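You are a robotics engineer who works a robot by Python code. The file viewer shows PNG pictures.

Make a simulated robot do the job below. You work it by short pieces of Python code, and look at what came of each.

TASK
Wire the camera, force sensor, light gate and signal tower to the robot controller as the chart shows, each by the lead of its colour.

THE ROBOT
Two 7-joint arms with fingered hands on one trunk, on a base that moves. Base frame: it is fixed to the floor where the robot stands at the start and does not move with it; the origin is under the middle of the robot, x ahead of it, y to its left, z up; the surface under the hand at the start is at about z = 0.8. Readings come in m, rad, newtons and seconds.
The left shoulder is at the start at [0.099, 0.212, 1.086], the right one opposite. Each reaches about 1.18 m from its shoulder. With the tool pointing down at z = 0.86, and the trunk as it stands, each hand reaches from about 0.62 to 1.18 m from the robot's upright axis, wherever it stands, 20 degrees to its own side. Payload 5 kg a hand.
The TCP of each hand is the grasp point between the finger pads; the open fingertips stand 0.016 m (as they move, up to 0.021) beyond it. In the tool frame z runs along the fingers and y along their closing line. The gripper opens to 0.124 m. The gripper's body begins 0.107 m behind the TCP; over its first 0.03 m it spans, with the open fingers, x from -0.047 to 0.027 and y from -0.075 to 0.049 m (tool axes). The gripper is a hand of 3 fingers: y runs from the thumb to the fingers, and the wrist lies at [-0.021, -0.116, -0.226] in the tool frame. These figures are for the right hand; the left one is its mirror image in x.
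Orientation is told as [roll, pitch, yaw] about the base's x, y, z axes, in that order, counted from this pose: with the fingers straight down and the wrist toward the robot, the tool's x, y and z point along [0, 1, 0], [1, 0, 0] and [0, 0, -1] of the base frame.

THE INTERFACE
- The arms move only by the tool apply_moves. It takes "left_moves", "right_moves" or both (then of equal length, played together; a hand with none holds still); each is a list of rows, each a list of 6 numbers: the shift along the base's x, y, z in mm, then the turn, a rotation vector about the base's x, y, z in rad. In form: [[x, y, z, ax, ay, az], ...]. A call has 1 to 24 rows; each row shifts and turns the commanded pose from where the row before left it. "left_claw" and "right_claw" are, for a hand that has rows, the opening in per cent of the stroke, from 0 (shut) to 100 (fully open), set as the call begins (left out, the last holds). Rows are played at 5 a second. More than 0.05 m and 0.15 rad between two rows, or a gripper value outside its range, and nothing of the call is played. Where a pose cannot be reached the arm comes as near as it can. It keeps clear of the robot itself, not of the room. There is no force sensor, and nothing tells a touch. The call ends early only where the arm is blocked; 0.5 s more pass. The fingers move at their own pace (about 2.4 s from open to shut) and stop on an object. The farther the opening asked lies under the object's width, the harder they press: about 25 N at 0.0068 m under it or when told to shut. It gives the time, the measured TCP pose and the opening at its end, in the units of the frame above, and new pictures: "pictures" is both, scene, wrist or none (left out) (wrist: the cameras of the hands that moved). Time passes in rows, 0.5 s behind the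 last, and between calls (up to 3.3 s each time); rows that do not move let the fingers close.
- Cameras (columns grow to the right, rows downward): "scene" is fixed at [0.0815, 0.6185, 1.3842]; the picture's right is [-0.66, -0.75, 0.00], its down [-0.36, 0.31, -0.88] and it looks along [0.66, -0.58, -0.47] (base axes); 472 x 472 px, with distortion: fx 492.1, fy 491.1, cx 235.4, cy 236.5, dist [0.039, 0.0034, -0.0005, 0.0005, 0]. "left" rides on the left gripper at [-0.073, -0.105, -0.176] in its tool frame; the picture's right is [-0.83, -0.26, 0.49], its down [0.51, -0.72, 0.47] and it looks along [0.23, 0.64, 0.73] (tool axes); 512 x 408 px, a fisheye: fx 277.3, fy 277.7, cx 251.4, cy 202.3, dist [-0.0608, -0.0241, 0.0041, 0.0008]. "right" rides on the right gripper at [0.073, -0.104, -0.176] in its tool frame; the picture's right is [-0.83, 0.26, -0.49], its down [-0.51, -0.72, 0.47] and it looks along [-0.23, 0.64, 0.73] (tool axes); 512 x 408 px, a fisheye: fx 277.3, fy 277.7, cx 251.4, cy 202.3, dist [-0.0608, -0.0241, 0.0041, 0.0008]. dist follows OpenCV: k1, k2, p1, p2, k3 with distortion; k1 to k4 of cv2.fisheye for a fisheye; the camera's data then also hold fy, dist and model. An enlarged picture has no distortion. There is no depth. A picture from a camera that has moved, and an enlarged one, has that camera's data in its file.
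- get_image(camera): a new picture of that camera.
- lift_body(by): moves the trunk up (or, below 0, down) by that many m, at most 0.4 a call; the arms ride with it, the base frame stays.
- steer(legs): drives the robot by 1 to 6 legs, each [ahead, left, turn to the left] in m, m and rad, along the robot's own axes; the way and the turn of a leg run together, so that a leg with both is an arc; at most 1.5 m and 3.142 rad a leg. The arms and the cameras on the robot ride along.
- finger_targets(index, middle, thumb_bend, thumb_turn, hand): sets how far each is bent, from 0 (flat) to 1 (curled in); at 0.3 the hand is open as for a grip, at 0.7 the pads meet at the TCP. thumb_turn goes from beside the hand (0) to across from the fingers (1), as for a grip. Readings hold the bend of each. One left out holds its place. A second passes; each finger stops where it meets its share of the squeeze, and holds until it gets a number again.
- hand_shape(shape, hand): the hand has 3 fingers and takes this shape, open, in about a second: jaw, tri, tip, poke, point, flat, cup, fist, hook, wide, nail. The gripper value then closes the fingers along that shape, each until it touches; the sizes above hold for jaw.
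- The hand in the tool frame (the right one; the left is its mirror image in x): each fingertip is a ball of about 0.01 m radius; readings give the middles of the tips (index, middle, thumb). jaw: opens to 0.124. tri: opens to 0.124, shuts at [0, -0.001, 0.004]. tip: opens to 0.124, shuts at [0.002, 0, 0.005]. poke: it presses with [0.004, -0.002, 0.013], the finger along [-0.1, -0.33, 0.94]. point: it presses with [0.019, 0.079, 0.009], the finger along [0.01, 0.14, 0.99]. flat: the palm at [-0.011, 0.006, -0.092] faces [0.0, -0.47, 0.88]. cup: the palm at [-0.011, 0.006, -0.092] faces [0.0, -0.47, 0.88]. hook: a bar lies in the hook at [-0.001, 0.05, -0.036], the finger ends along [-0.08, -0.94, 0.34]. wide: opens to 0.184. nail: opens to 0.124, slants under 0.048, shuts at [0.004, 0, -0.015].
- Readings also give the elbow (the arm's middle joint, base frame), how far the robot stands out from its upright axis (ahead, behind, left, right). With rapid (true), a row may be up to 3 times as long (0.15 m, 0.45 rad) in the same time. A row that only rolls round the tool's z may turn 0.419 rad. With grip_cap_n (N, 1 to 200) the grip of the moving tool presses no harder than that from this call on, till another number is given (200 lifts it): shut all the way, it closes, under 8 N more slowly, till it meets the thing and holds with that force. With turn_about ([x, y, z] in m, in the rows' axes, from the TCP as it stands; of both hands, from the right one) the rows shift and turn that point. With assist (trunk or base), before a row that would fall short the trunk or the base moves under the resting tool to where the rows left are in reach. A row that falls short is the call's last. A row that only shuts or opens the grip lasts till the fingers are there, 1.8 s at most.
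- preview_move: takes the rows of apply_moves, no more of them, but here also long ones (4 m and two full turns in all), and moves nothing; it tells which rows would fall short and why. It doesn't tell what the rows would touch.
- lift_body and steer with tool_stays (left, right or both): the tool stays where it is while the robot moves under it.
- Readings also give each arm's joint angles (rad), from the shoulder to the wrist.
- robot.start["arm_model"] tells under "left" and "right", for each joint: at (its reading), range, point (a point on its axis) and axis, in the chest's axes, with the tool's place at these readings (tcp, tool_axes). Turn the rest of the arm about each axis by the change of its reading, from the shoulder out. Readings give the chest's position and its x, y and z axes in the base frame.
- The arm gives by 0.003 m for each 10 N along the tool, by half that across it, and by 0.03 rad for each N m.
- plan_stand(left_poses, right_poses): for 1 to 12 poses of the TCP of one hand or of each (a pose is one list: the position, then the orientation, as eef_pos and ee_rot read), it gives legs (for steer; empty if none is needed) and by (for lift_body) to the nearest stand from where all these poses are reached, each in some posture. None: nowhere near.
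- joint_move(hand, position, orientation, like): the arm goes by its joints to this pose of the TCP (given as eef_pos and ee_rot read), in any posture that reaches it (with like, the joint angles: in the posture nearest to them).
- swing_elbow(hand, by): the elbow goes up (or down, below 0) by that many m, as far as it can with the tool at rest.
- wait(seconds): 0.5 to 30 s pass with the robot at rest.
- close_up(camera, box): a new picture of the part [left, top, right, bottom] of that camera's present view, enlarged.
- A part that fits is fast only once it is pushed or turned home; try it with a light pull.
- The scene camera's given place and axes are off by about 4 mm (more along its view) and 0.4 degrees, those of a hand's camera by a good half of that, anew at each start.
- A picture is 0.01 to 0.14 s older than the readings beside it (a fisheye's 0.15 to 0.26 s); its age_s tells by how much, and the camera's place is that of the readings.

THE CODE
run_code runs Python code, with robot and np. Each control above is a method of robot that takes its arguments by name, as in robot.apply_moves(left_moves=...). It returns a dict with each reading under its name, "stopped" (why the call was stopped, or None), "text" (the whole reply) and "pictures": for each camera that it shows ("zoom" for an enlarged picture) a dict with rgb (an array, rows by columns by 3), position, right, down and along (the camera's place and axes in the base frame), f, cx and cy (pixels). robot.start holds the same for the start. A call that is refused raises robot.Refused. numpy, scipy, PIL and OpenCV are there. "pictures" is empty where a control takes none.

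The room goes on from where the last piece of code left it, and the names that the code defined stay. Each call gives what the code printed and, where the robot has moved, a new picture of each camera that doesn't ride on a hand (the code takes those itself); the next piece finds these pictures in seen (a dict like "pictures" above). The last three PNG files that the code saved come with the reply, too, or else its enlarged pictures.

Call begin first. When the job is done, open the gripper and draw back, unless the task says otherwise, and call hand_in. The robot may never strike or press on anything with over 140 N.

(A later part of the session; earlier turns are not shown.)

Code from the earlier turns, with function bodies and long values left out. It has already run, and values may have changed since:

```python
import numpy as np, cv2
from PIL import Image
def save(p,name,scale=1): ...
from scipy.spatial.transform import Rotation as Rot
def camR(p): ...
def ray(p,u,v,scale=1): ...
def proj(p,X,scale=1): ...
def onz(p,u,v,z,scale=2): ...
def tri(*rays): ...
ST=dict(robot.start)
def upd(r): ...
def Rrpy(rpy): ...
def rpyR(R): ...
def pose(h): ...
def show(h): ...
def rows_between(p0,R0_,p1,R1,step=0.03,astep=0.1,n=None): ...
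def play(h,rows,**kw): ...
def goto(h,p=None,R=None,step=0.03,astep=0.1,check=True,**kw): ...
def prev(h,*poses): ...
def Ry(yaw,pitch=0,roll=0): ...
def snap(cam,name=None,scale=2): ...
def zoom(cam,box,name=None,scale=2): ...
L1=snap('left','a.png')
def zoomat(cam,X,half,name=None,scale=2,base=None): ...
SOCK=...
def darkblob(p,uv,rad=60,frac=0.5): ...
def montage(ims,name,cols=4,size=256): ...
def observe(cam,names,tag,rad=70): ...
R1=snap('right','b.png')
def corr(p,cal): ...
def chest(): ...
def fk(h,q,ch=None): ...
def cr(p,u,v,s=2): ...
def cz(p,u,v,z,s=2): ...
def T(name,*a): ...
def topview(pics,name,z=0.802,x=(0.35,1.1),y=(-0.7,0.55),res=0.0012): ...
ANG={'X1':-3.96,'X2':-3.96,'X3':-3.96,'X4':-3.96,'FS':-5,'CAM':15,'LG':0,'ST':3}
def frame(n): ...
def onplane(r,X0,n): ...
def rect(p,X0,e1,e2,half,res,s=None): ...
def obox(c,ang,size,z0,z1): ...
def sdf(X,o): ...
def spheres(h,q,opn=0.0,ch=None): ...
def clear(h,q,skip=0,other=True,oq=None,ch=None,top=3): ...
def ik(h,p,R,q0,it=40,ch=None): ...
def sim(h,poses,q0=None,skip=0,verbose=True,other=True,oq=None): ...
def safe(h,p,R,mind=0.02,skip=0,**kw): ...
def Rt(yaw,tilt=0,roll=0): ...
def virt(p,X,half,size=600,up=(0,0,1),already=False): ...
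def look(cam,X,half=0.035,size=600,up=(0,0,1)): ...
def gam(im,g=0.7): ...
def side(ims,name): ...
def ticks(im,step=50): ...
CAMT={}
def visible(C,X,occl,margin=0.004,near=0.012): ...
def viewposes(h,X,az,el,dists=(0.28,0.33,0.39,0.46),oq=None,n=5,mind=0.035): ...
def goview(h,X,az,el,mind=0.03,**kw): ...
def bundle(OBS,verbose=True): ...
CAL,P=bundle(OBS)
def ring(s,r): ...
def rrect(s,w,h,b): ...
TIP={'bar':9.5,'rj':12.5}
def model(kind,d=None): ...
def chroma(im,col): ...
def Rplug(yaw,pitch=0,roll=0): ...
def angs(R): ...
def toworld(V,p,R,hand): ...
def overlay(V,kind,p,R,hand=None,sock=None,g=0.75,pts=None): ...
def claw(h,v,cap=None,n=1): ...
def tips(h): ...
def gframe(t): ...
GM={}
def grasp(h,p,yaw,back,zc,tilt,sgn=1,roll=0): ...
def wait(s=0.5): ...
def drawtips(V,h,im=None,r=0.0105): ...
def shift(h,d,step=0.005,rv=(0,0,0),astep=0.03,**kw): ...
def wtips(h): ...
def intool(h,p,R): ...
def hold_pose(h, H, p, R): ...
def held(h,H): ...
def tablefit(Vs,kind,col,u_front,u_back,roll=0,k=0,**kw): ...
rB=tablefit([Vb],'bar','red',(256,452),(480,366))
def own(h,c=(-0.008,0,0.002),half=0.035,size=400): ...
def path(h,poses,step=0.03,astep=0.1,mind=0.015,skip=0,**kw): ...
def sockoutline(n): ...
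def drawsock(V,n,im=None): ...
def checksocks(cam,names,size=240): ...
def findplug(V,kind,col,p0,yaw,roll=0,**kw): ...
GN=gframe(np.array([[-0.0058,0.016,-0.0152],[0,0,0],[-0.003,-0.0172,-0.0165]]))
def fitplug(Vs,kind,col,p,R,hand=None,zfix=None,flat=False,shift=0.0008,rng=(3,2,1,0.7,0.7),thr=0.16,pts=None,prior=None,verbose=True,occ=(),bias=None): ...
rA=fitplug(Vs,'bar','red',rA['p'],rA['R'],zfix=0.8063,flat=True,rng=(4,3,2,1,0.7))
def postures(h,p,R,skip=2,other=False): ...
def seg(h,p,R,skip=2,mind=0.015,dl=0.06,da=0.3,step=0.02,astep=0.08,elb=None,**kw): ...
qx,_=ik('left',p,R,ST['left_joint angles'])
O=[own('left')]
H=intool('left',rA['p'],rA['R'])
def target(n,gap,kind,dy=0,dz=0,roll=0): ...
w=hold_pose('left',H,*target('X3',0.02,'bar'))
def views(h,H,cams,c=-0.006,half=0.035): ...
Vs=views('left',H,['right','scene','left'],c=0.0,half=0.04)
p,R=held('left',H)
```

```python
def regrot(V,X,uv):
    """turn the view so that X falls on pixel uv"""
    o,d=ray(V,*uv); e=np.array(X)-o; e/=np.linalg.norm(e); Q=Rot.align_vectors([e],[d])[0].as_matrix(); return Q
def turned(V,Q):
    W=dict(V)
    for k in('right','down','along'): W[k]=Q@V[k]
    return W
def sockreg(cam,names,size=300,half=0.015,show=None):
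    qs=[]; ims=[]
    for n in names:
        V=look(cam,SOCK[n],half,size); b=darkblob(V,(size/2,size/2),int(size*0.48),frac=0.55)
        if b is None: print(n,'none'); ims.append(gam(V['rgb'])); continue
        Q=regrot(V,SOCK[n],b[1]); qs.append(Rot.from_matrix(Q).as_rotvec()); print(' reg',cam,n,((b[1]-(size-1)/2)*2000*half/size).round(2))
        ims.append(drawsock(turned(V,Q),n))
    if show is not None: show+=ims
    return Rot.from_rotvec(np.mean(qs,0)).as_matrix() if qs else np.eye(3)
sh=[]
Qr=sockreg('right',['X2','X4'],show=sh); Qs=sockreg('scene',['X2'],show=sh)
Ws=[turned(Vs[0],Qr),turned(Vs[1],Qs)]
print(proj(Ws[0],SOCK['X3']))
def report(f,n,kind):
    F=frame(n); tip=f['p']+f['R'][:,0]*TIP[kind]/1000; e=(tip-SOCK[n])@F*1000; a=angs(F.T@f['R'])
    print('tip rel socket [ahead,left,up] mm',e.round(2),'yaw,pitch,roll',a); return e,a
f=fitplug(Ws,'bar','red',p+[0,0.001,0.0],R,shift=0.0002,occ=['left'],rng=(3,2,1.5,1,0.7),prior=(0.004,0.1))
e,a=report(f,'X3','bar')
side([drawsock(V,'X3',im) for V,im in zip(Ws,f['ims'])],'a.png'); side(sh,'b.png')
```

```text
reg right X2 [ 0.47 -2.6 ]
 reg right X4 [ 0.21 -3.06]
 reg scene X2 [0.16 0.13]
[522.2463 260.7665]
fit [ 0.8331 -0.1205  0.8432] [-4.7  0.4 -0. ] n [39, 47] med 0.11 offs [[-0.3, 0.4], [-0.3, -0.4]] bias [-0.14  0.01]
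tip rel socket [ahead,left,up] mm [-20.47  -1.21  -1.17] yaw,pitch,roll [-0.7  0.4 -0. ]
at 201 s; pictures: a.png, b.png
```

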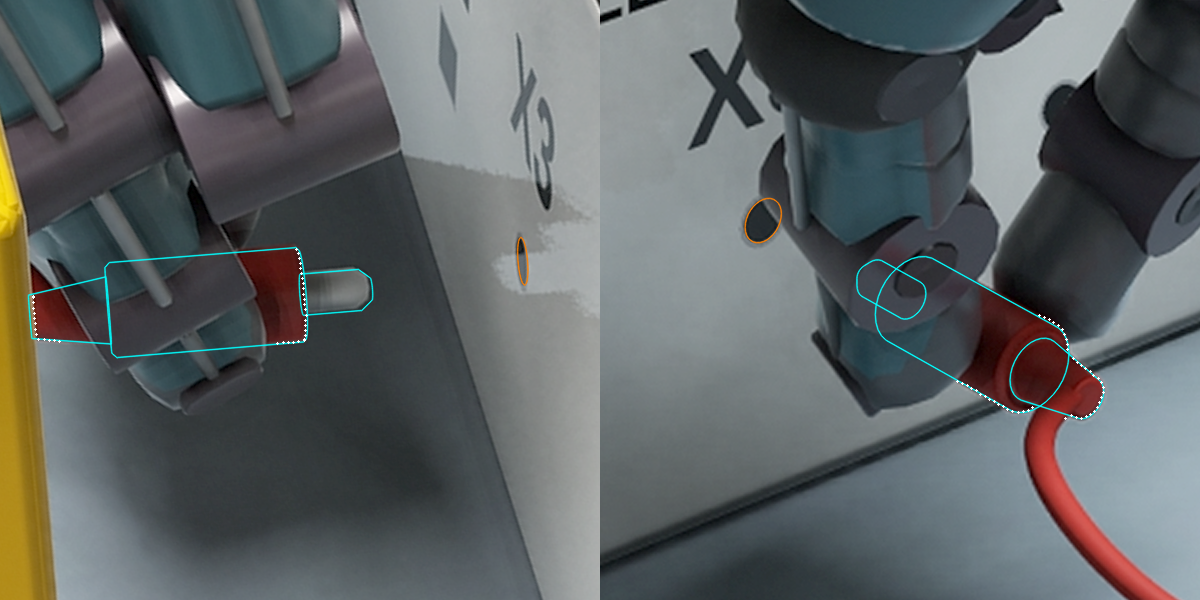

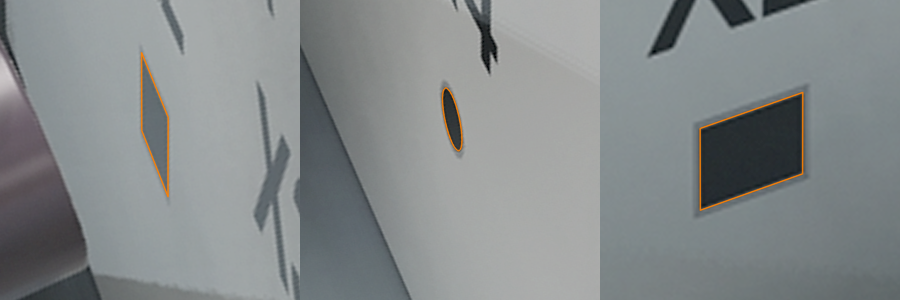

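```python
def fshift(h,n,a,l=0,u=0,**kw): return shift(h,frame(n)@np.array([a,l,u])/1000,**kw)
def measure(h,n,kind,col,p,R,cams,half=0.035,c=-0.004,name='a.png',prior=(0.003,0.08),pts=None,rng=(2,1.5,1,0.7),extra=()):
    Ws=[]
    for cam,refs in cams.items():
        V=look(cam,p+c*R[:,0],half); V['tips']={h:tips(h)}
        Ws.append(turned(V,sockreg(cam,refs)) if refs else V)
    Ws+=list(extra)
    f=fitplug(Ws,kind,col,p,R,shift=0.0002,occ=[h],rng=rng,prior=prior,pts=pts); f['e'],f['a']=report(f,n,kind); f['Ws']=Ws
    side([drawsock(V,n,im) for V,im in zip(Ws,f['ims'])],name); return f
d=frame('X3')@np.array([18,1.2,1.2])/1000
shift('left',d,step=0.006)
f=measure('left','X3','bar','red',f['p']+d,f['R'],{'right':['X4'],'scene':['X2']})
```

```text
shift [18.  -0.   1.2] got [17.2  0.3  0.9] at [ 0.8357 -0.1189  0.8563] w 0.0051
 reg right X4 [ 0.47 -1.58]
 reg scene X2 [0.2 0.1]
fit [ 0.8512 -0.1202  0.8442] [-4.9  0.6 -0. ] n [35, 45] med 0.04 offs [[-0.2, 0.2], [-0.2, -0.2]] bias [-0.01  0.01]
tip rel socket [ahead,left,up] mm [-2.47  0.38 -0.18] yaw,pitch,roll [-1.   0.6 -0. ]
at 203 s; pictures: scene, a.png
```

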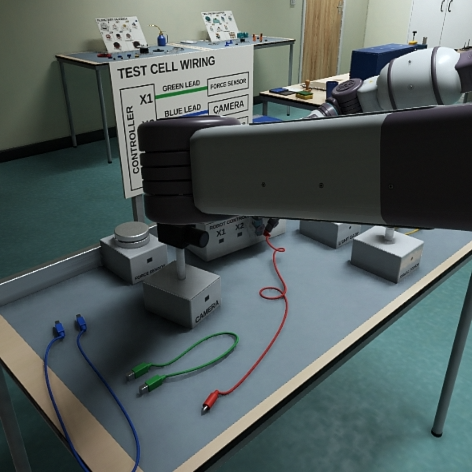

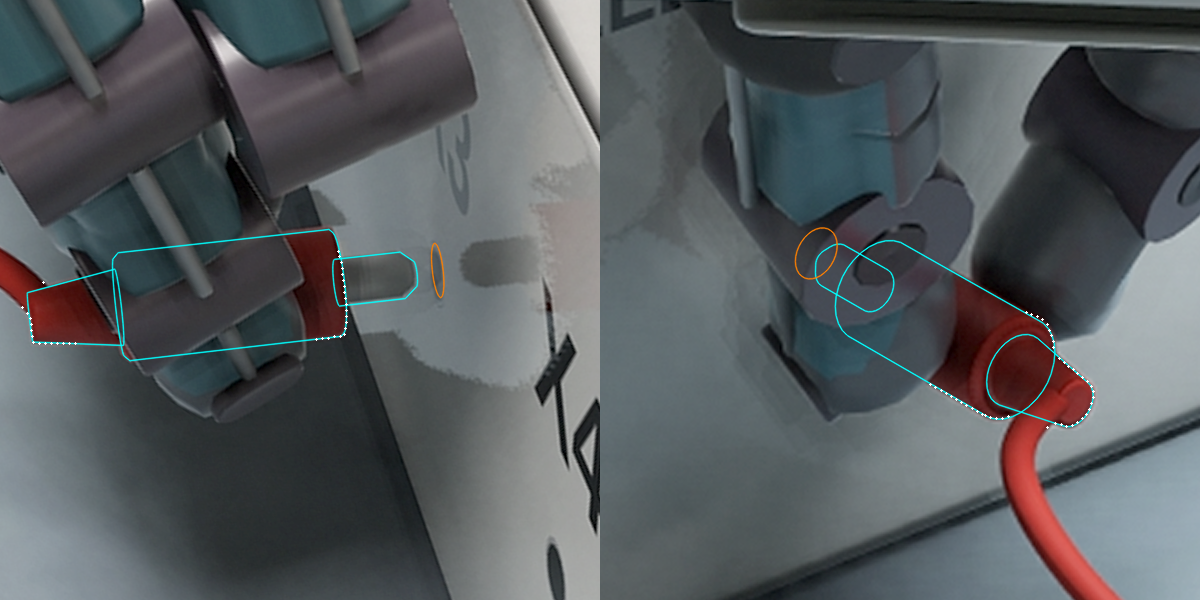

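```python
d=frame('X3')@np.array([6.5,-0.3,0.2])/1000
shift('left',d,step=0.002)
f=measure('left','X3','bar','red',f['p']+d,f['R'],{'right':['X4'],'scene':['X2']}); print(tips('left'),ST['left_bend'])
```

```text
shift [ 6.5 -0.7  0.2] got [ 7.  -2.6  0. ] at [ 0.8427 -0.1215  0.8563] w 0.0054
 reg right X4 [ 0.27 -1.79]
 reg scene X2 [0.15 0.12]
fit [ 0.8577 -0.1209  0.8444] [-4.9  0.6 -0. ] n [0, 0] med -1.00 offs [[0.0, 0.0], [0.0, 0.0]] bias [0. 0.]
tip rel socket [ahead,left,up] mm [4.03 0.08 0.02] yaw,pitch,roll [-1.   0.6 -0. ]
[[-0.0035  0.0109  0.0048]
 [ 0.0132 -0.0052 -0.064 ]
 [-0.0006 -0.0143  0.0031]] [0.68, 0.97, 0.68, 1.0]
at 205 s; pictures: scene, a.png
```

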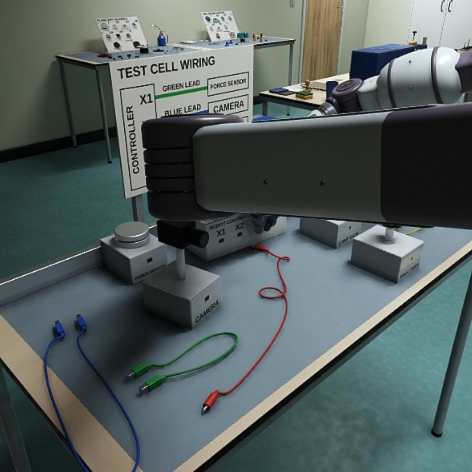

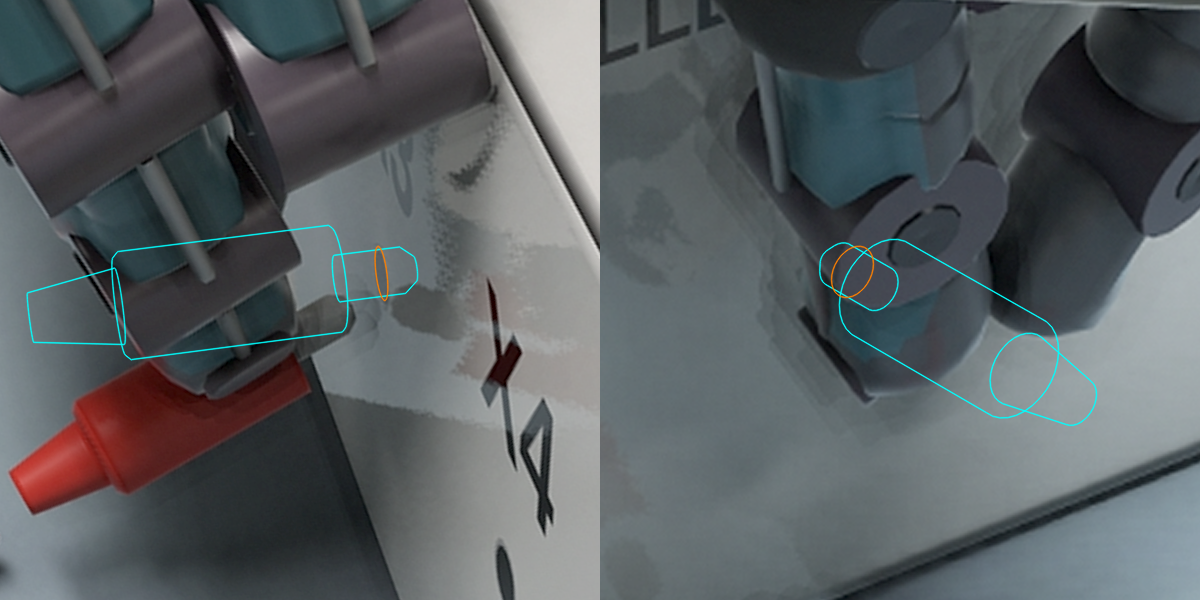

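```python
fshift('left','X3',-35,0,15,step=0.01); claw('left',19); 
seg('left',pose('left')[0]+[-0.04,0,0.04],pose('left')[1])
Xr=[0.835,-0.11,0.806]
Vs=[look('right',Xr,0.045),look('scene',Xr,0.045)]
side([ticks(gam(V['rgb'])) for V in Vs],'a.png'); side(checksocks('scene',['X1','X2','X3','X4']),'b.png')
```

```text
shift [-34.9   2.4  15. ] got [-34.3   4.3  15.6] at [ 0.8084 -0.1172  0.8719] w 0.0001
left [ 0.7667 -0.1172  0.912 ] [ 15.3  -2.2 -90.7] w 0.0237 q [1.868, 0.401, -1.836, 1.482, 1.742, -0.564, -0.71] elb [0.5044, 0.3663, 1.2649] t 208.7
  clear [(0.074, 'lgp', 'hand4'), (0.086, 'ctrl', 'hand2')]
X1 [0.07 0.09]; X2 [0.16 0.12]; X3 [0.09 0.03]; X4 None;
at 209 s; pictures: scene, a.png, b.png
```

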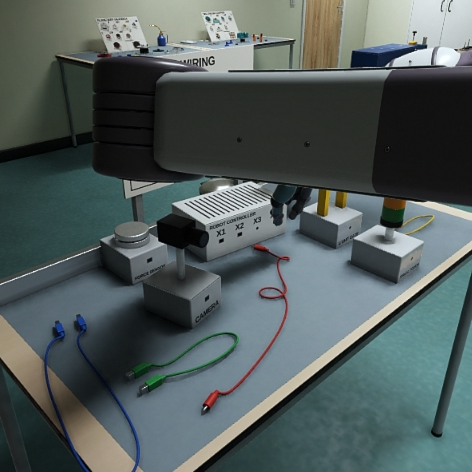

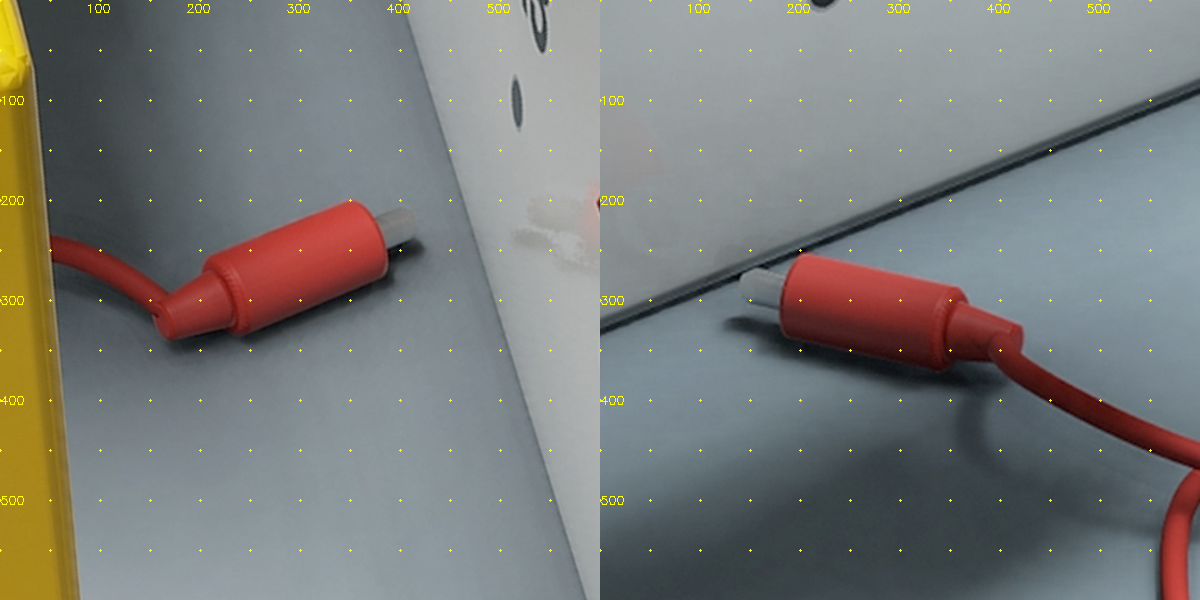

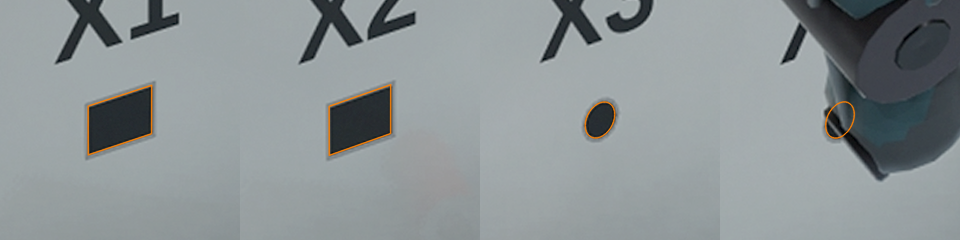

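```python
rA=tablefit(Vs,'bar','red',(187,294),(420,342),k=1)
safe('right',pose('right')[0]+[-0.06,-0.06,0.10],pose('right')[1])
pg,Rg=grasp('left',rA['p'],8,0.017,0.8135,25,roll=-1)
seg('left',pg+[0,0,0.025],Rg,skip=4,mind=0.006,elb=1.22)
print(clear('left',ik('left',pg,Rg,ST['left_joint angles'])[0],4))
Xc=rA['p']-0.016*rA['R'][:,0]+[0,0,0.012]
side([drawtips(V,'left',overlay(V,'bar',rA['p'],rA['R']),r=0.01) for V in (look('scene',Xc,0.045),look('left',Xc,0.045),look('right',Xc,0.06))],'a.png')
```

```text
fit [ 0.8471 -0.0993  0.8063] [20.8 -0.1 -0. ] n [123, 123] med 0.04 offs [[0.3, -0.8], [0.7, 0.1]] bias [0.05 0.08]
left [ 0.8309 -0.1032  0.8448] [ 24.4  -3.3 -79.8] w 0.0237 q [1.831, 0.346, -1.962, 1.386, 1.229, -0.349, -0.204] elb [0.5152, 0.3438, 1.2394] t 212.2
  clear [(0.01, 'ctrl', 'hand5'), (0.036, 'camhead', 'fore6')]
[(0.013, 'ctrl', 'hand5'), (0.019, 'camhead', 'fore5'), (0.049, 'table', 'hand4')]
at 212 s; pictures: scene, a.png
```

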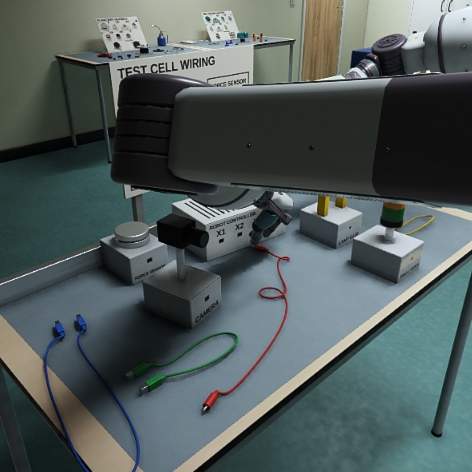

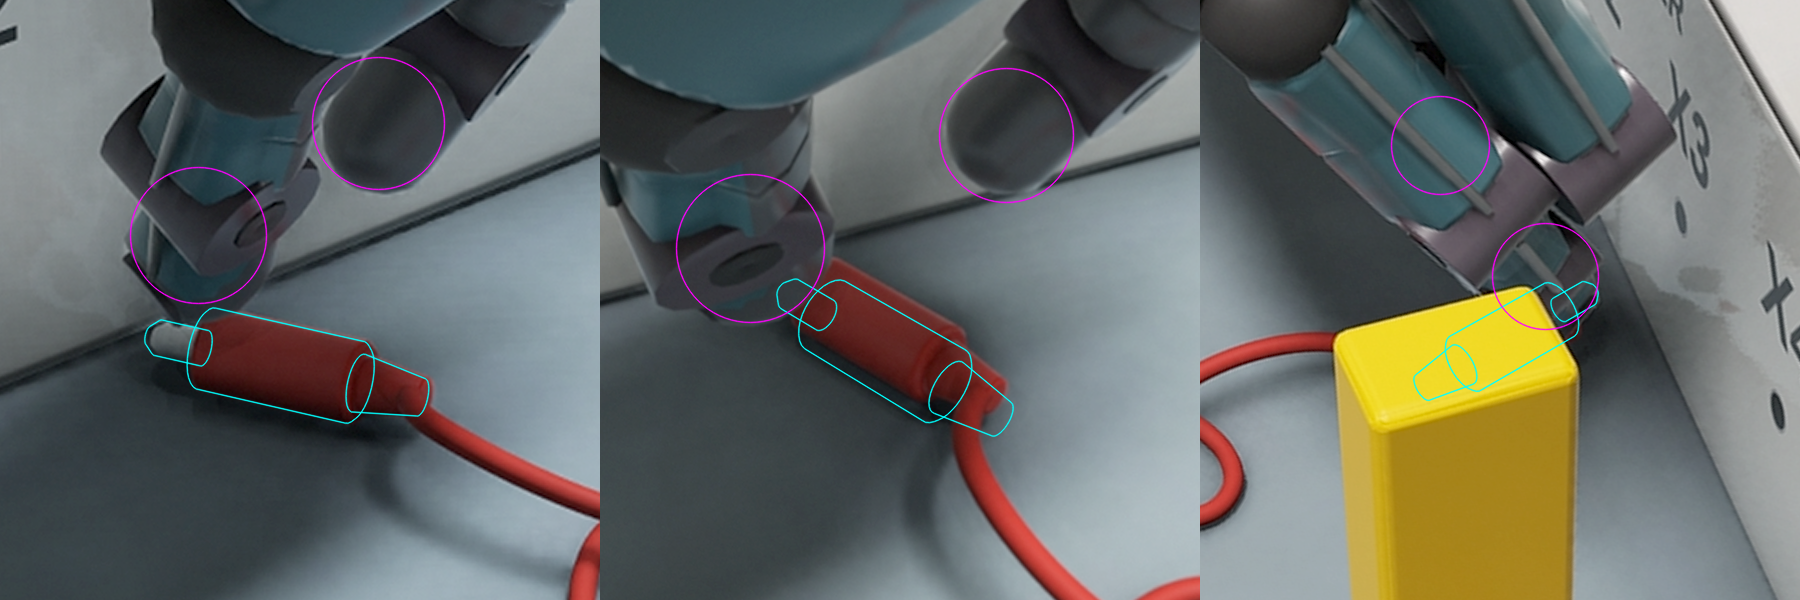

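```python
shift('left',[0,0,-0.026]); claw('left',0,cap=2.5,n=6); wait(0.5); print(ST['left_gripper_width'],tips('left')[[0,2]],wtips('left')[[0,2]])
shift('left',[-0.003,0,0.008]); O=[own('left')]
w=grasp('left',[0.79,-0.09,0],25,0.017,0.8225,25,roll=-1); seg('left',*w,skip=4,mind=0.008,dl=0.1)
w=grasp('left',[0.765,-0.015,0],70,0.017,0.8225,25,roll=-1); seg('left',*w,skip=4,mind=0.008,dl=0.1,da=0.4); O.append(own('left'))
shift('left',[0,0,-0.007]); claw('left',20); shift('left',[0,0,0.04],step=0.01)
side([ticks(gam(V['rgb'])) for V in O],'a.png'); snap('left','b.png',1.5)
```

```text
shift [  0.   0. -26.] got [  0.6  -0.6 -27.3] at [ 0.8315 -0.1038  0.8175] w 0.0237
0.0064 [[-0.003   0.0109  0.0046]
 [-0.0003 -0.0158  0.0033]] [[ 0.8327 -0.1149  0.8125]
 [ 0.8298 -0.0882  0.8133]]
shift [-3.  0.  8.] got [-3.1  0.9  7.9] at [ 0.8284 -0.1028  0.8252] w 0.0
left [ 0.7724 -0.0987  0.828 ] [ 25.   -3.2 -62.3] w 0.0 q [1.621, 0.415, -1.714, 1.607, 0.565, -0.75, 0.407] elb [0.4847, 0.3732, 1.1554] t 219.3
  clear [(0.057, 'camhead', 'fore5'), (0.058, 'ctrl', 'hand5')]
left [ 0.7602 -0.0308  0.827 ] [ 25.   -3.3 -18.2] w 0.0 q [1.496, 0.363, -1.581, 1.637, 0.326, -1.407, 0.981] elb [0.4698, 0.3471, 1.1053] t 222.5
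  clear [(0.054, 'ctrl', 'hand4'), (0.057, 'table', 'hand4')]
shift [ 0.  0. -7.] got [-0.8 -1.7 -7.3] at [ 0.7594 -0.0325  0.8197] w 0.0
shift [ 0.  0. 40.] got [ 1.5  2.7 39.9] at [ 0.7609 -0.0298  0.8596] w 0.0237
at 227 s; pictures: scene, a.png, b.png
```

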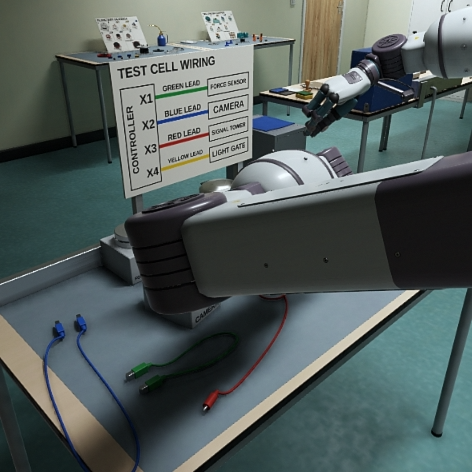

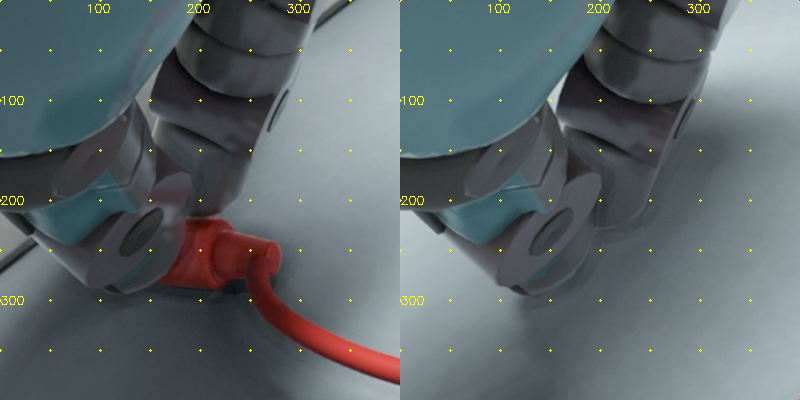

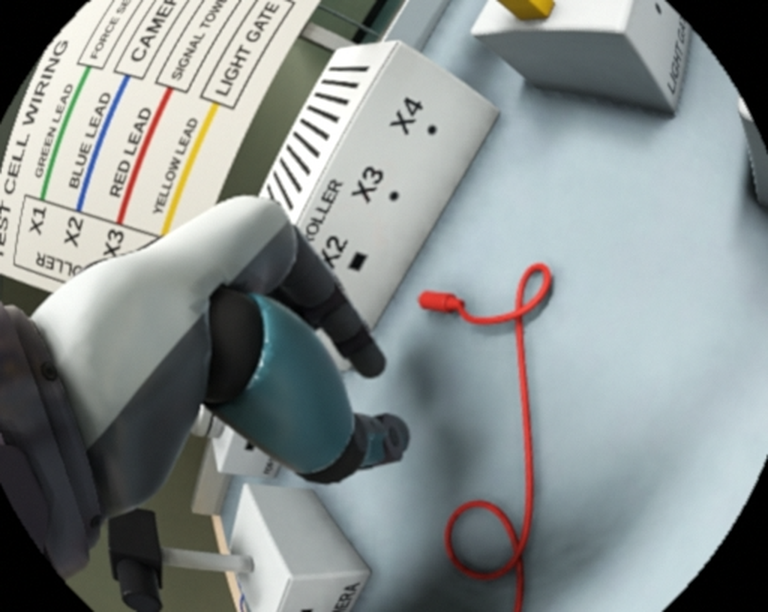

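```python
seg('left',[0.68,-0.02,0.98],Rt(-10,10),skip=0,dl=0.1,elb=1.2)
seg('left',[0.54,0.27,0.93],Rt(20),skip=0,dl=0.12,elb=1.18)
upd(robot.hand_shape(shape='nail',hand='left')); claw('left',19,cap=200)
GM['left']=GN
pg,Rg=grasp('left',rB['p'],111,0.015,0.8115,0)
seg('left',pg+[0,0,0.03],Rg,skip=4,dl=0.1)
qx,_=ik('left',pg,Rg,ST['left_joint angles'])
Xc=rB['p']-0.015*rB['R'][:,0]+[0,0,0.008]
goview('right',Xc,280,18,dists=(0.33,0.39,0.46),oq=qx)
Vs=[look('right',Xc,0.04),look('left',Xc,0.04)]
side([drawtips(V,'left',overlay(V,'bar',rB['p'],rB['R']),r=0.01) for V in Vs],'a.png'); print(wtips('left')[[0,2]])
```

```text
left [ 0.68   -0.0221  0.9794] [ 9.7  0.4 -9.6] w 0.0237 q [1.721, 0.513, -1.529, 1.974, 0.712, -1.546, 1.234] elb [0.4814, 0.4155, 1.2083] t 231.1
  clear [(0.141, 'camhead', 'hand5'), (0.157, 'tower', 'hand13')]
left [0.5387 0.2694 0.9311] [ 0.1 -0.1 19.7] w 0.0237 q [1.503, 1.213, -1.51, 2.405, 0.562, -1.468, 1.627] elb [0.2347, 0.6463, 1.2217] t 236.1
  clear [(0.095, 'scenecam', 'upper4'), (0.116, 'table', 'hand0')]
left [0.5305 0.2937 0.8265] [-0.3 -2.4 26. ] w 0.0232 q [1.354, 1.19, -1.59, 2.323, 0.311, -1.429, 1.805] elb [0.231, 0.6414, 1.1759] t 241.7
  clear [(0.062, 'table', 'hand5'), (0.12, 'scenecam', 'upper4')]
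view D 0.39 clear [(0.03, 'tower', 'fore6'), (0.047, 'lefthand13', 'hand5')]
right [0.5655 0.1173 1.0227] [-128.7   31.1  125.8] w 0.0073 q [1.276, 0.789, -1.503, 1.997, 0.206, 0.396, -1.651] elb [0.3397, -0.5264, 1.0721] t 252.4
[[0.5517 0.299  0.8432]
 [0.5103 0.2803 0.8427]]
at 252 s; pictures: scene, a.png
```

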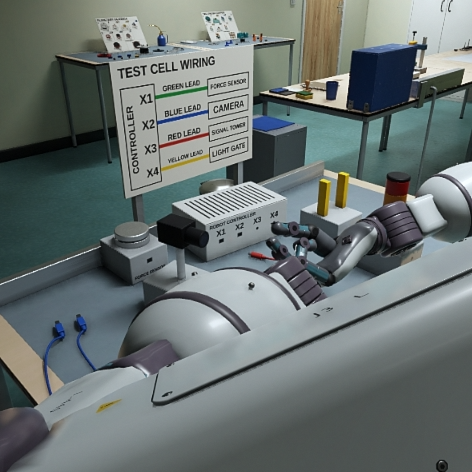

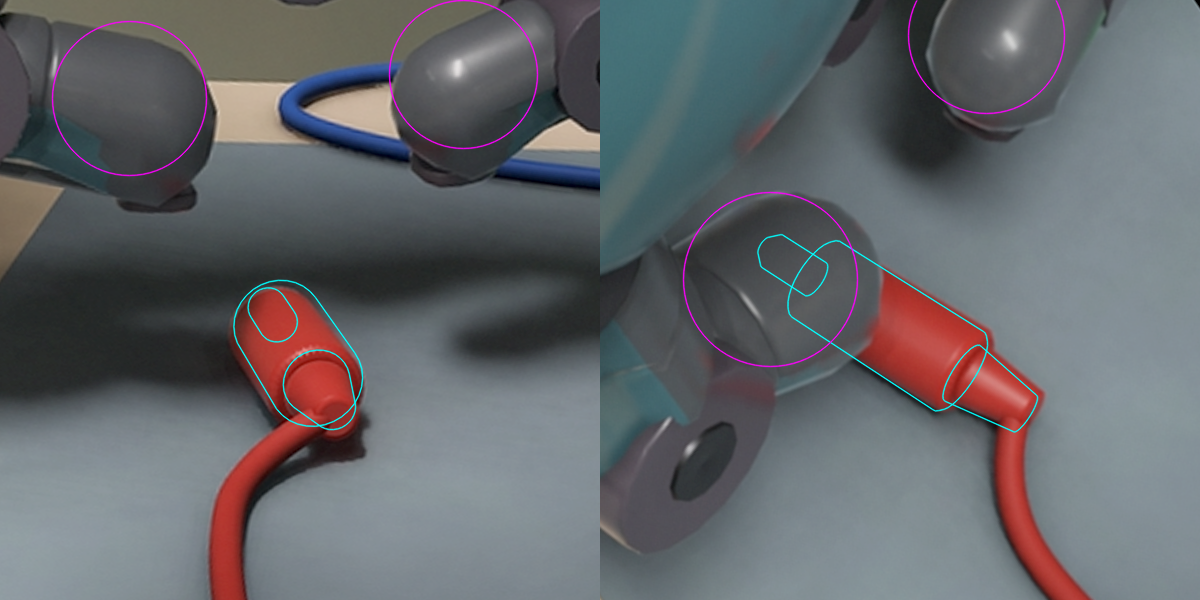

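```python
shift('left',[0.001,-0.001,-0.0315]); print(wtips('left')[[0,2]])
Vv=[look('right',Xc,0.03)]
claw('left',0,cap=5,n=6); wait(0.5); print(ST['left_gripper_width'],tips('left')[[0,2]],wtips('left')[[0,2]]); Vv.append(look('right',Xc,0.03))
shift('left',[0,0,0.012],step=0.008); print(tips('left')[[0,2]]); Vv.append(look('right',Xc+[0,0,0.012],0.03))
side([ticks(gam(V['rgb'],0.6)) for V in Vv],'a.png')
```

```text
shift [  1.   -1.  -31.5] got [  0.3  -1.8 -31.5] at [0.5309 0.2919 0.7951] w 0.0232
[[0.552  0.2973 0.8117]
 [0.5106 0.2795 0.8111]]
0.007 [[-0.0055  0.0118 -0.0147]
 [-0.003  -0.0163 -0.0161]] [[0.5432 0.292  0.8103]
 [0.5168 0.2819 0.8105]]
shift [ 0.  0. 12.] got [ 0.8  0.1 11.6] at [0.5316 0.2921 0.8067] w 0.007
[[-0.0061  0.0121 -0.0146]
 [-0.003  -0.0163 -0.0161]]
at 258 s; pictures: scene, a.png
```

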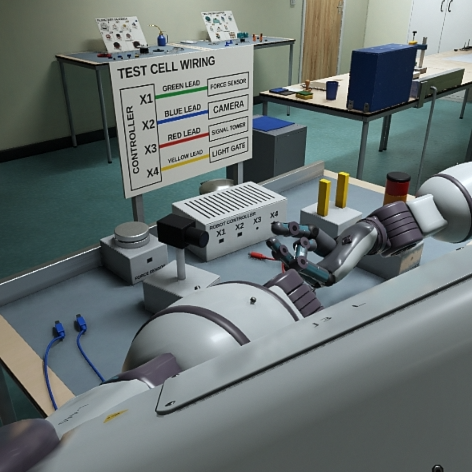

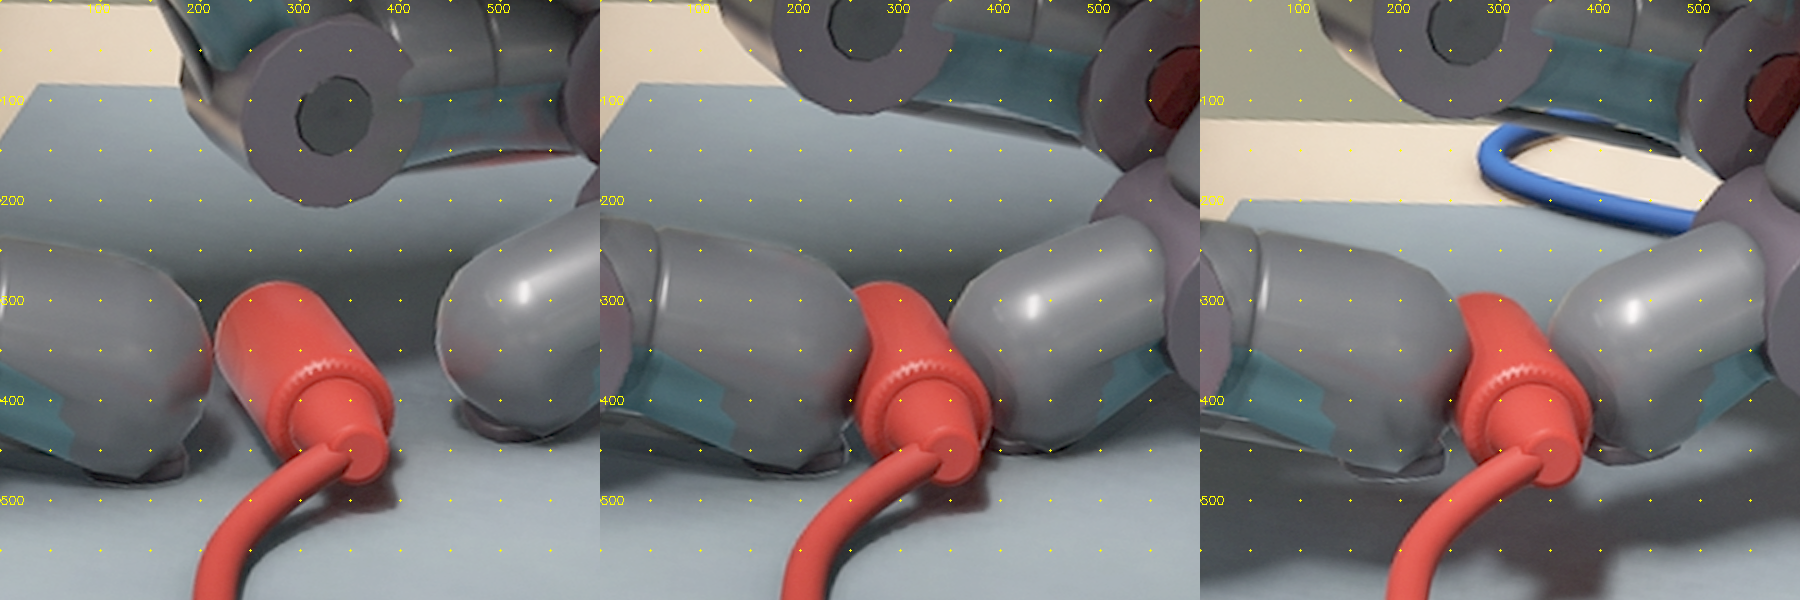

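```python
shift('left',[0,0,-0.006]); O=[own('left',c=(-0.012,0,-0.012),half=0.025)]; Vv=[look('right',Xc+[0,0,0.004],0.025,400)]
def tipinfo(h='left'):
    t=tips(h); print('t',ST['clock'],'w',ST[h+'_gripper_width'],t[0],t[2],'d %.1f'%(np.linalg.norm(t[0]-t[2])*1000))
tipinfo()
wait(12); tipinfo(); O.append(own('left',c=(-0.012,0,-0.012),half=0.025)); Vv.append(look('right',Xc+[0,0,0.004],0.025,400))
claw('left',0,cap=15); wait(1); tipinfo(); O.append(own('left',c=(-0.012,0,-0.012),half=0.025)); Vv.append(look('right',Xc+[0,0,0.004],0.025,400))
wait(8); tipinfo(); O.append(own('left',c=(-0.012,0,-0.012),half=0.025)); Vv.append(look('right',Xc+[0,0,0.004],0.025,400))
Image.fromarray(np.vstack([np.hstack([ticks(gam(V['rgb'],0.6)) for V in L]) for L in (O,Vv)])).save('a.png')
```

```text
shift [ 0.  0. -6.] got [-1.7  0.1 -6.6] at [0.5299 0.2922 0.8001] w 0.007
t 259.7 w 0.007 [-0.0061  0.0121 -0.0146] [-0.003  -0.0163 -0.0161] d 28.6
t 271.7 w 0.007 [-0.0061  0.0121 -0.0146] [-0.003  -0.0163 -0.0161] d 28.6
t 273.4 w 0.0058 [-0.0062  0.0114 -0.0153] [-0.0027 -0.0147 -0.0181] d 26.5
t 281.4 w 0.0057 [-0.0062  0.0114 -0.0153] [-0.0027 -0.0147 -0.0181] d 26.5
at 281 s; pictures: scene, a.png
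```

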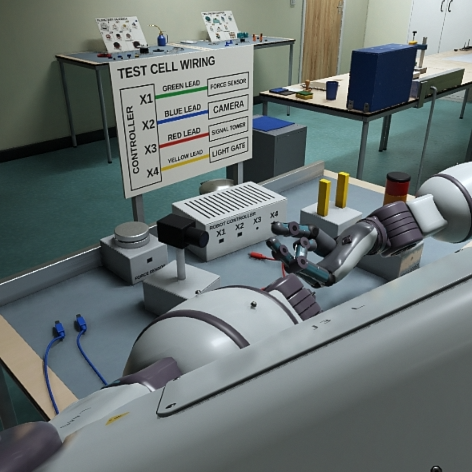

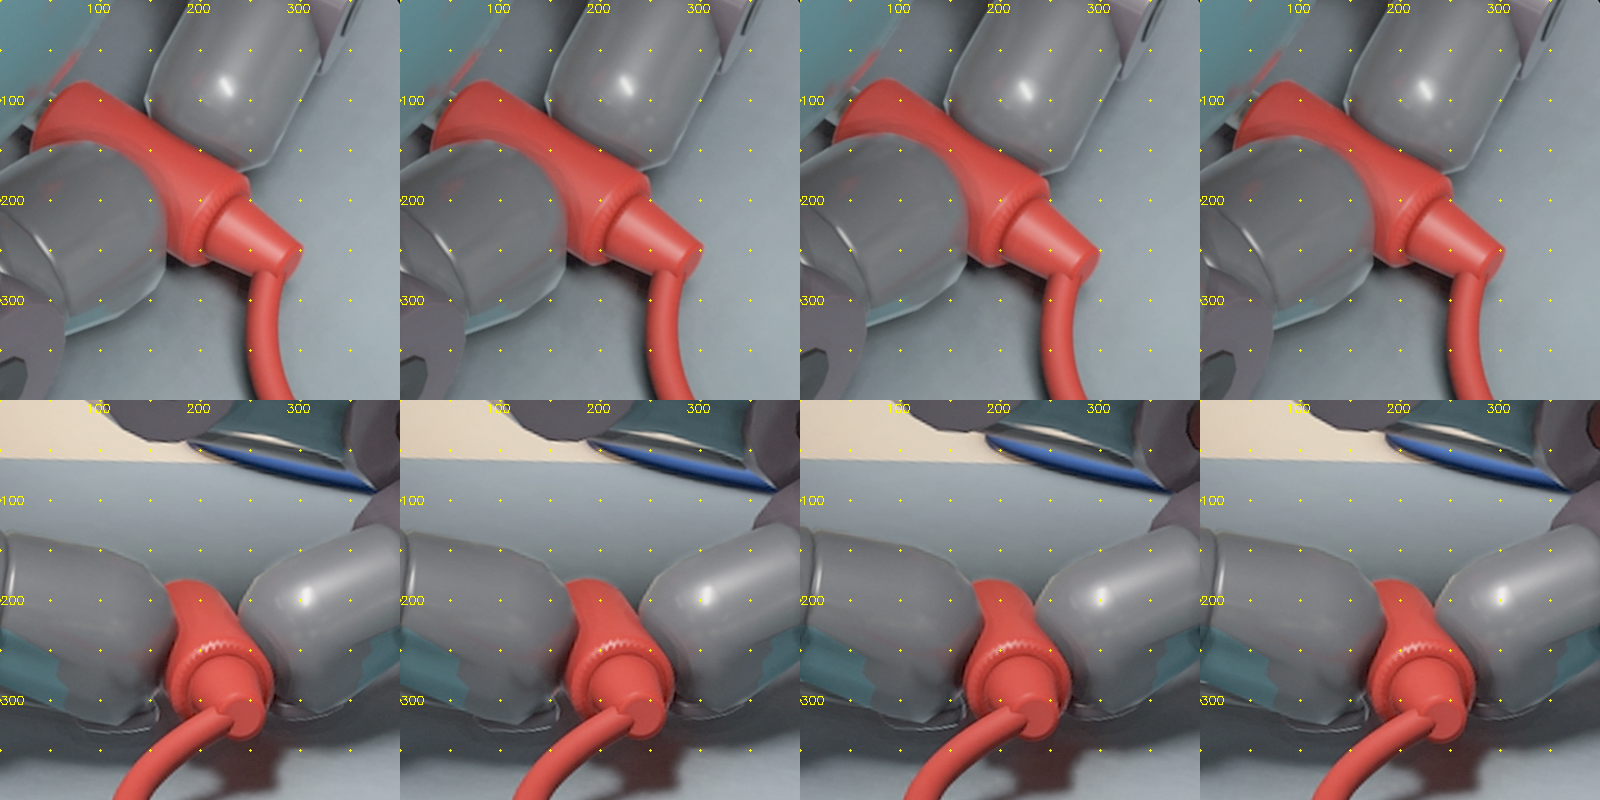

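```python
claw('left',0,cap=5); wait(0.5)
def pinch(h):
    t=wtips(h); y=t[0]-t[2]; return (t[0]+t[2])/2,y/np.linalg.norm(y)
def turn(h,c,rv,d=(0,0,0),astep=0.05,**kw):
    """turn the tool by rv about world point c, which shifts by d"""
    p0,_=pose(h); rv=np.array(rv,float); d=np.array(d,float); n=max(1,int(np.ceil(max(np.linalg.norm(rv)/astep,np.linalg.norm(d)/0.004)))); rows=[]; a=p0
    for i in range(1,n+1):
        b=c+d*i/n+Rot.from_rotvec(rv*i/n).apply(p0-c); rows.append(list(map(float,np.r_[(b-a)*1000,rv/n]))); a=b
    r=play(h,rows,**kw); wait(0.5); return r
c,y=pinch('left'); print(c,y); y[2]=0; y/=np.linalg.norm(y)
p0,R0_=pose('left'); rv=y*np.radians(36); Q=Rot.from_rotvec(rv).as_matrix(); print('tool z after',Q@R0_[:,2])
_=sim('left',[(c+Q@(p0-c),Q@R0_)],skip=4)
```

```text
[0.5289 0.2866 0.815 ] [ 0.9459  0.3241 -0.0148]
tool z after [-0.1524  0.5712 -0.8065]
[0.5274 0.2996 0.8059] err 0.000 path (-0.003, 'righthand5', 'fore7') end [(-0.003, 'righthand5', 'fore7'), (0.03, 'table', 'hand6'), (0.11, 'cambox', 'hand9')] q [ 1.76  0.77 -2.13  2.15  0.53 -1.92  1.8 ] elb [0.41 0.52 1.21]
at 282 s; pictures: scene
```

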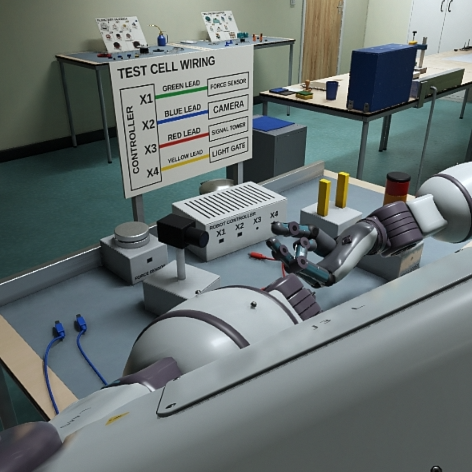

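```python
p,R=pose('right')
seg('right',p+[0,-0.03,0.13],R,skip=0,mind=0.025,dl=0.07)
upd(robot.swing_elbow(hand='right',by=0.1))
PARKR=([0.62,-0.25,1.17],Rt(95,-15,20))
seg('right',*PARKR,skip=0,mind=0.04,dl=0.1,step=0.035,astep=0.12,elb=1.25)
tipinfo()
```

```text
HALT at 1 2 (np.float64(1.3617463382672672e-06), (0.024, 'tower', 'fore6'), [(0.026, 'tower', 'fore6'), (0.079, 'lefthand13', 'hand4'), (0.117, 'st', 'fore6')]) [ 1.37  0.85 -1.49  2.1   0.24  0.34 -1.58]
right [0.5654 0.1173 1.0228] [-128.6   31.   125.7] w 0.0073 q [1.276, 0.789, -1.503, 1.997, 0.206, 0.396, -1.651] elb [0.3397, -0.5264, 1.0721] t 282.5
Traceback (most recent call last):
  File "code58", line 2, in <module>
    seg('right',p+[0,-0.03,0.13],R,skip=0,mind=0.025,dl=0.07)
    ~~~^^^^^^^^^^^^^^^^^^^^^^^^^^^^^^^^^^^^^^^^^^^^^^^^^^^^^^
  File "code44", line 8, in seg
    print('HALT at',i,n,res[0],q.round(2)); show(h); raise RuntimeError('unsafe')
                                                     ^^^^^^^^^^^^^^^^^^^^^^^^^^^^
RuntimeError: unsafe
at 282 s; pictures: none, as the robot has not moved
```

```python
p,R=pose('right')
seg('right',p+[-0.02,0.0,0.13],R,skip=0,mind=0.025,dl=0.07)
upd(robot.swing_elbow(hand='right',by=0.1))
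PARKR=([0.62,-0.25,1.17],Rt(95,-15,20))
seg('right',*PARKR,skip=0,mind=0.04,dl=0.1,step=0.035,astep=0.12,elb=1.25)
tipinfo()
```

```text
right [0.5453 0.1173 1.1529] [-128.5   31.   125.9] w 0.0073 q [1.447, 0.853, -1.471, 2.208, 0.284, 0.225, -1.538] elb [0.3579, -0.5504, 1.1358] t 285.0
  clear [(0.071, 'tower', 'fore6'), (0.106, 'lefthand13', 'hand8')]
right [ 0.6207 -0.2509  1.1706] [-15.9 -19.7 100.2] w 0.0073 q [1.936, 1.272, -1.468, 1.873, -0.682, 1.061, 1.747] elb [0.2301, -0.6592, 1.2978] t 300.5
  clear [(0.13, 'tower', 'hand1'), (0.233, 'lgp', 'hand1')]
t 300.5 w 0.0058 [-0.0053  0.0115 -0.0143] [-0.0032 -0.016  -0.016 ] d 27.6
at 300 s; pictures: scene
```

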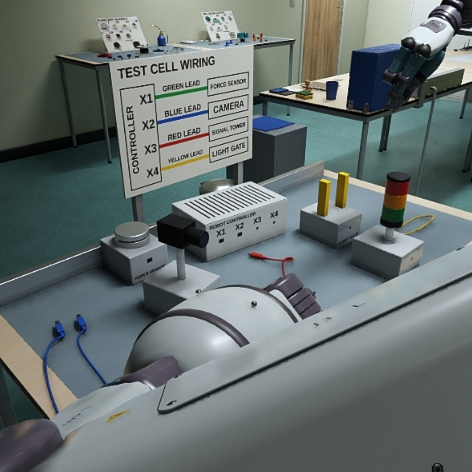

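```python
CAMN={}
for h,s in(('left',-1),('right',1)):
    pos=np.array([0.073*s,-0.1045,-0.176]); CAMN[h]=(pos,CAMT[h][1])
def ownT(h,c=(-0.004,0,-0.011),half=0.032,size=500):
    """own camera's view in tool coordinates"""
    c=np.array(c,float)*([1,1,1] if h=='left' else [-1,1,1]); pos,Rc=CAMN[h]
    b=dict(L1 if h=='left' else R1); b['position']=pos; b['right'],b['down'],b['along']=Rc.T; b['cam']=h; b['tcp']=(np.zeros(3),np.eye(3))
    u,v=proj(corr(b,CAL),c); hp=int(1.35*half/np.linalg.norm(c-pos)*277+3)
    z=zoom(h,[u-hp,v-hp,u+hp,v+hp]); z['position']=pos; z['right'],z['down'],z['along']=Rc.T; z['tcp']=(np.zeros(3),np.eye(3))
    V=virt(z,c,half,size,up=(0,0,-1)); V['poses']={h:(np.zeros(3),np.eye(3))}; V['tips']={h:tips(h)}; return V
def inhand(h,kind,col,H,rng=(3,2,1.5,1,0.7),ptol=0.003,atol=0.15,show=None):
    V=ownT(h); t=tips(h); m=(t[0]+t[2])/2
    p,R=H; p=p.copy()
    f=fitplug([V],kind,col,p,R,shift=0.00005,rng=rng,prior=([ptol,0.0006,ptol],atol),occ=[h] if ST[h+'_shape']!='nail' else (),verbose=False)
    p,R=f['p'],f['R']; print('inhand',(p*1000).round(1),'tilt %.1f yaw %.1f'%(np.degrees(np.arctan2(R[2,0],abs(R[0,0]))),np.degrees(np.arcsin(R[1,0]))),'pinch in plug',(R.T@(m-p)*1000).round(1),'ax',R[:,1].round(2))
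    if show is not None: show.append(f['ims'][0])
    return p,R
m,G=GN; Rh=G@np.diag([1,-1,-1.]); H=(m+G@[0.015,0,0.0045]+[0,-0.0015,0],Rh)
sh=[]; H=inhand('left','bar','red',H,show=sh)
c,y=pinch('left'); y[2]=0; y/=np.linalg.norm(y); print(c)
turn('left',c,y*np.radians(36),d=[0,0,-0.0018]); tipinfo(); print(pinch('left'))
m=(tips('left')[0]+tips('left')[2])/2; Q=Rot.from_euler('y',-18,degrees=True).as_matrix()
H=inhand('left','bar','red',(m+Q@(H[0]-m),Q@H[1]),rng=(5,4,3,2,1,0.7),atol=0.4,show=sh)
side(sh,'a.png')
```

```text
inhand [  9.8  -0.7 -14.1] tilt 1.2 yaw 6.3 pinch in plug [-14.2   0.    0.8] ax [ 0.11 -0.99 -0.04]
[0.5313 0.2866 0.8165]
t 303.9 w 0.0058 [-0.0053  0.0115 -0.0143] [-0.0032 -0.016  -0.016 ] d 27.6
(array([0.5302, 0.2863, 0.8139]), array([ 0.9258,  0.3778, -0.0146]))
inhand [ 9.5 -1.2 -8.1] tilt 16.4 yaw 2.8 pinch in plug [-15.2   0.4   2.9] ax [ 0.06 -1.   -0.02]
at 304 s; pictures: scene, a.png
```

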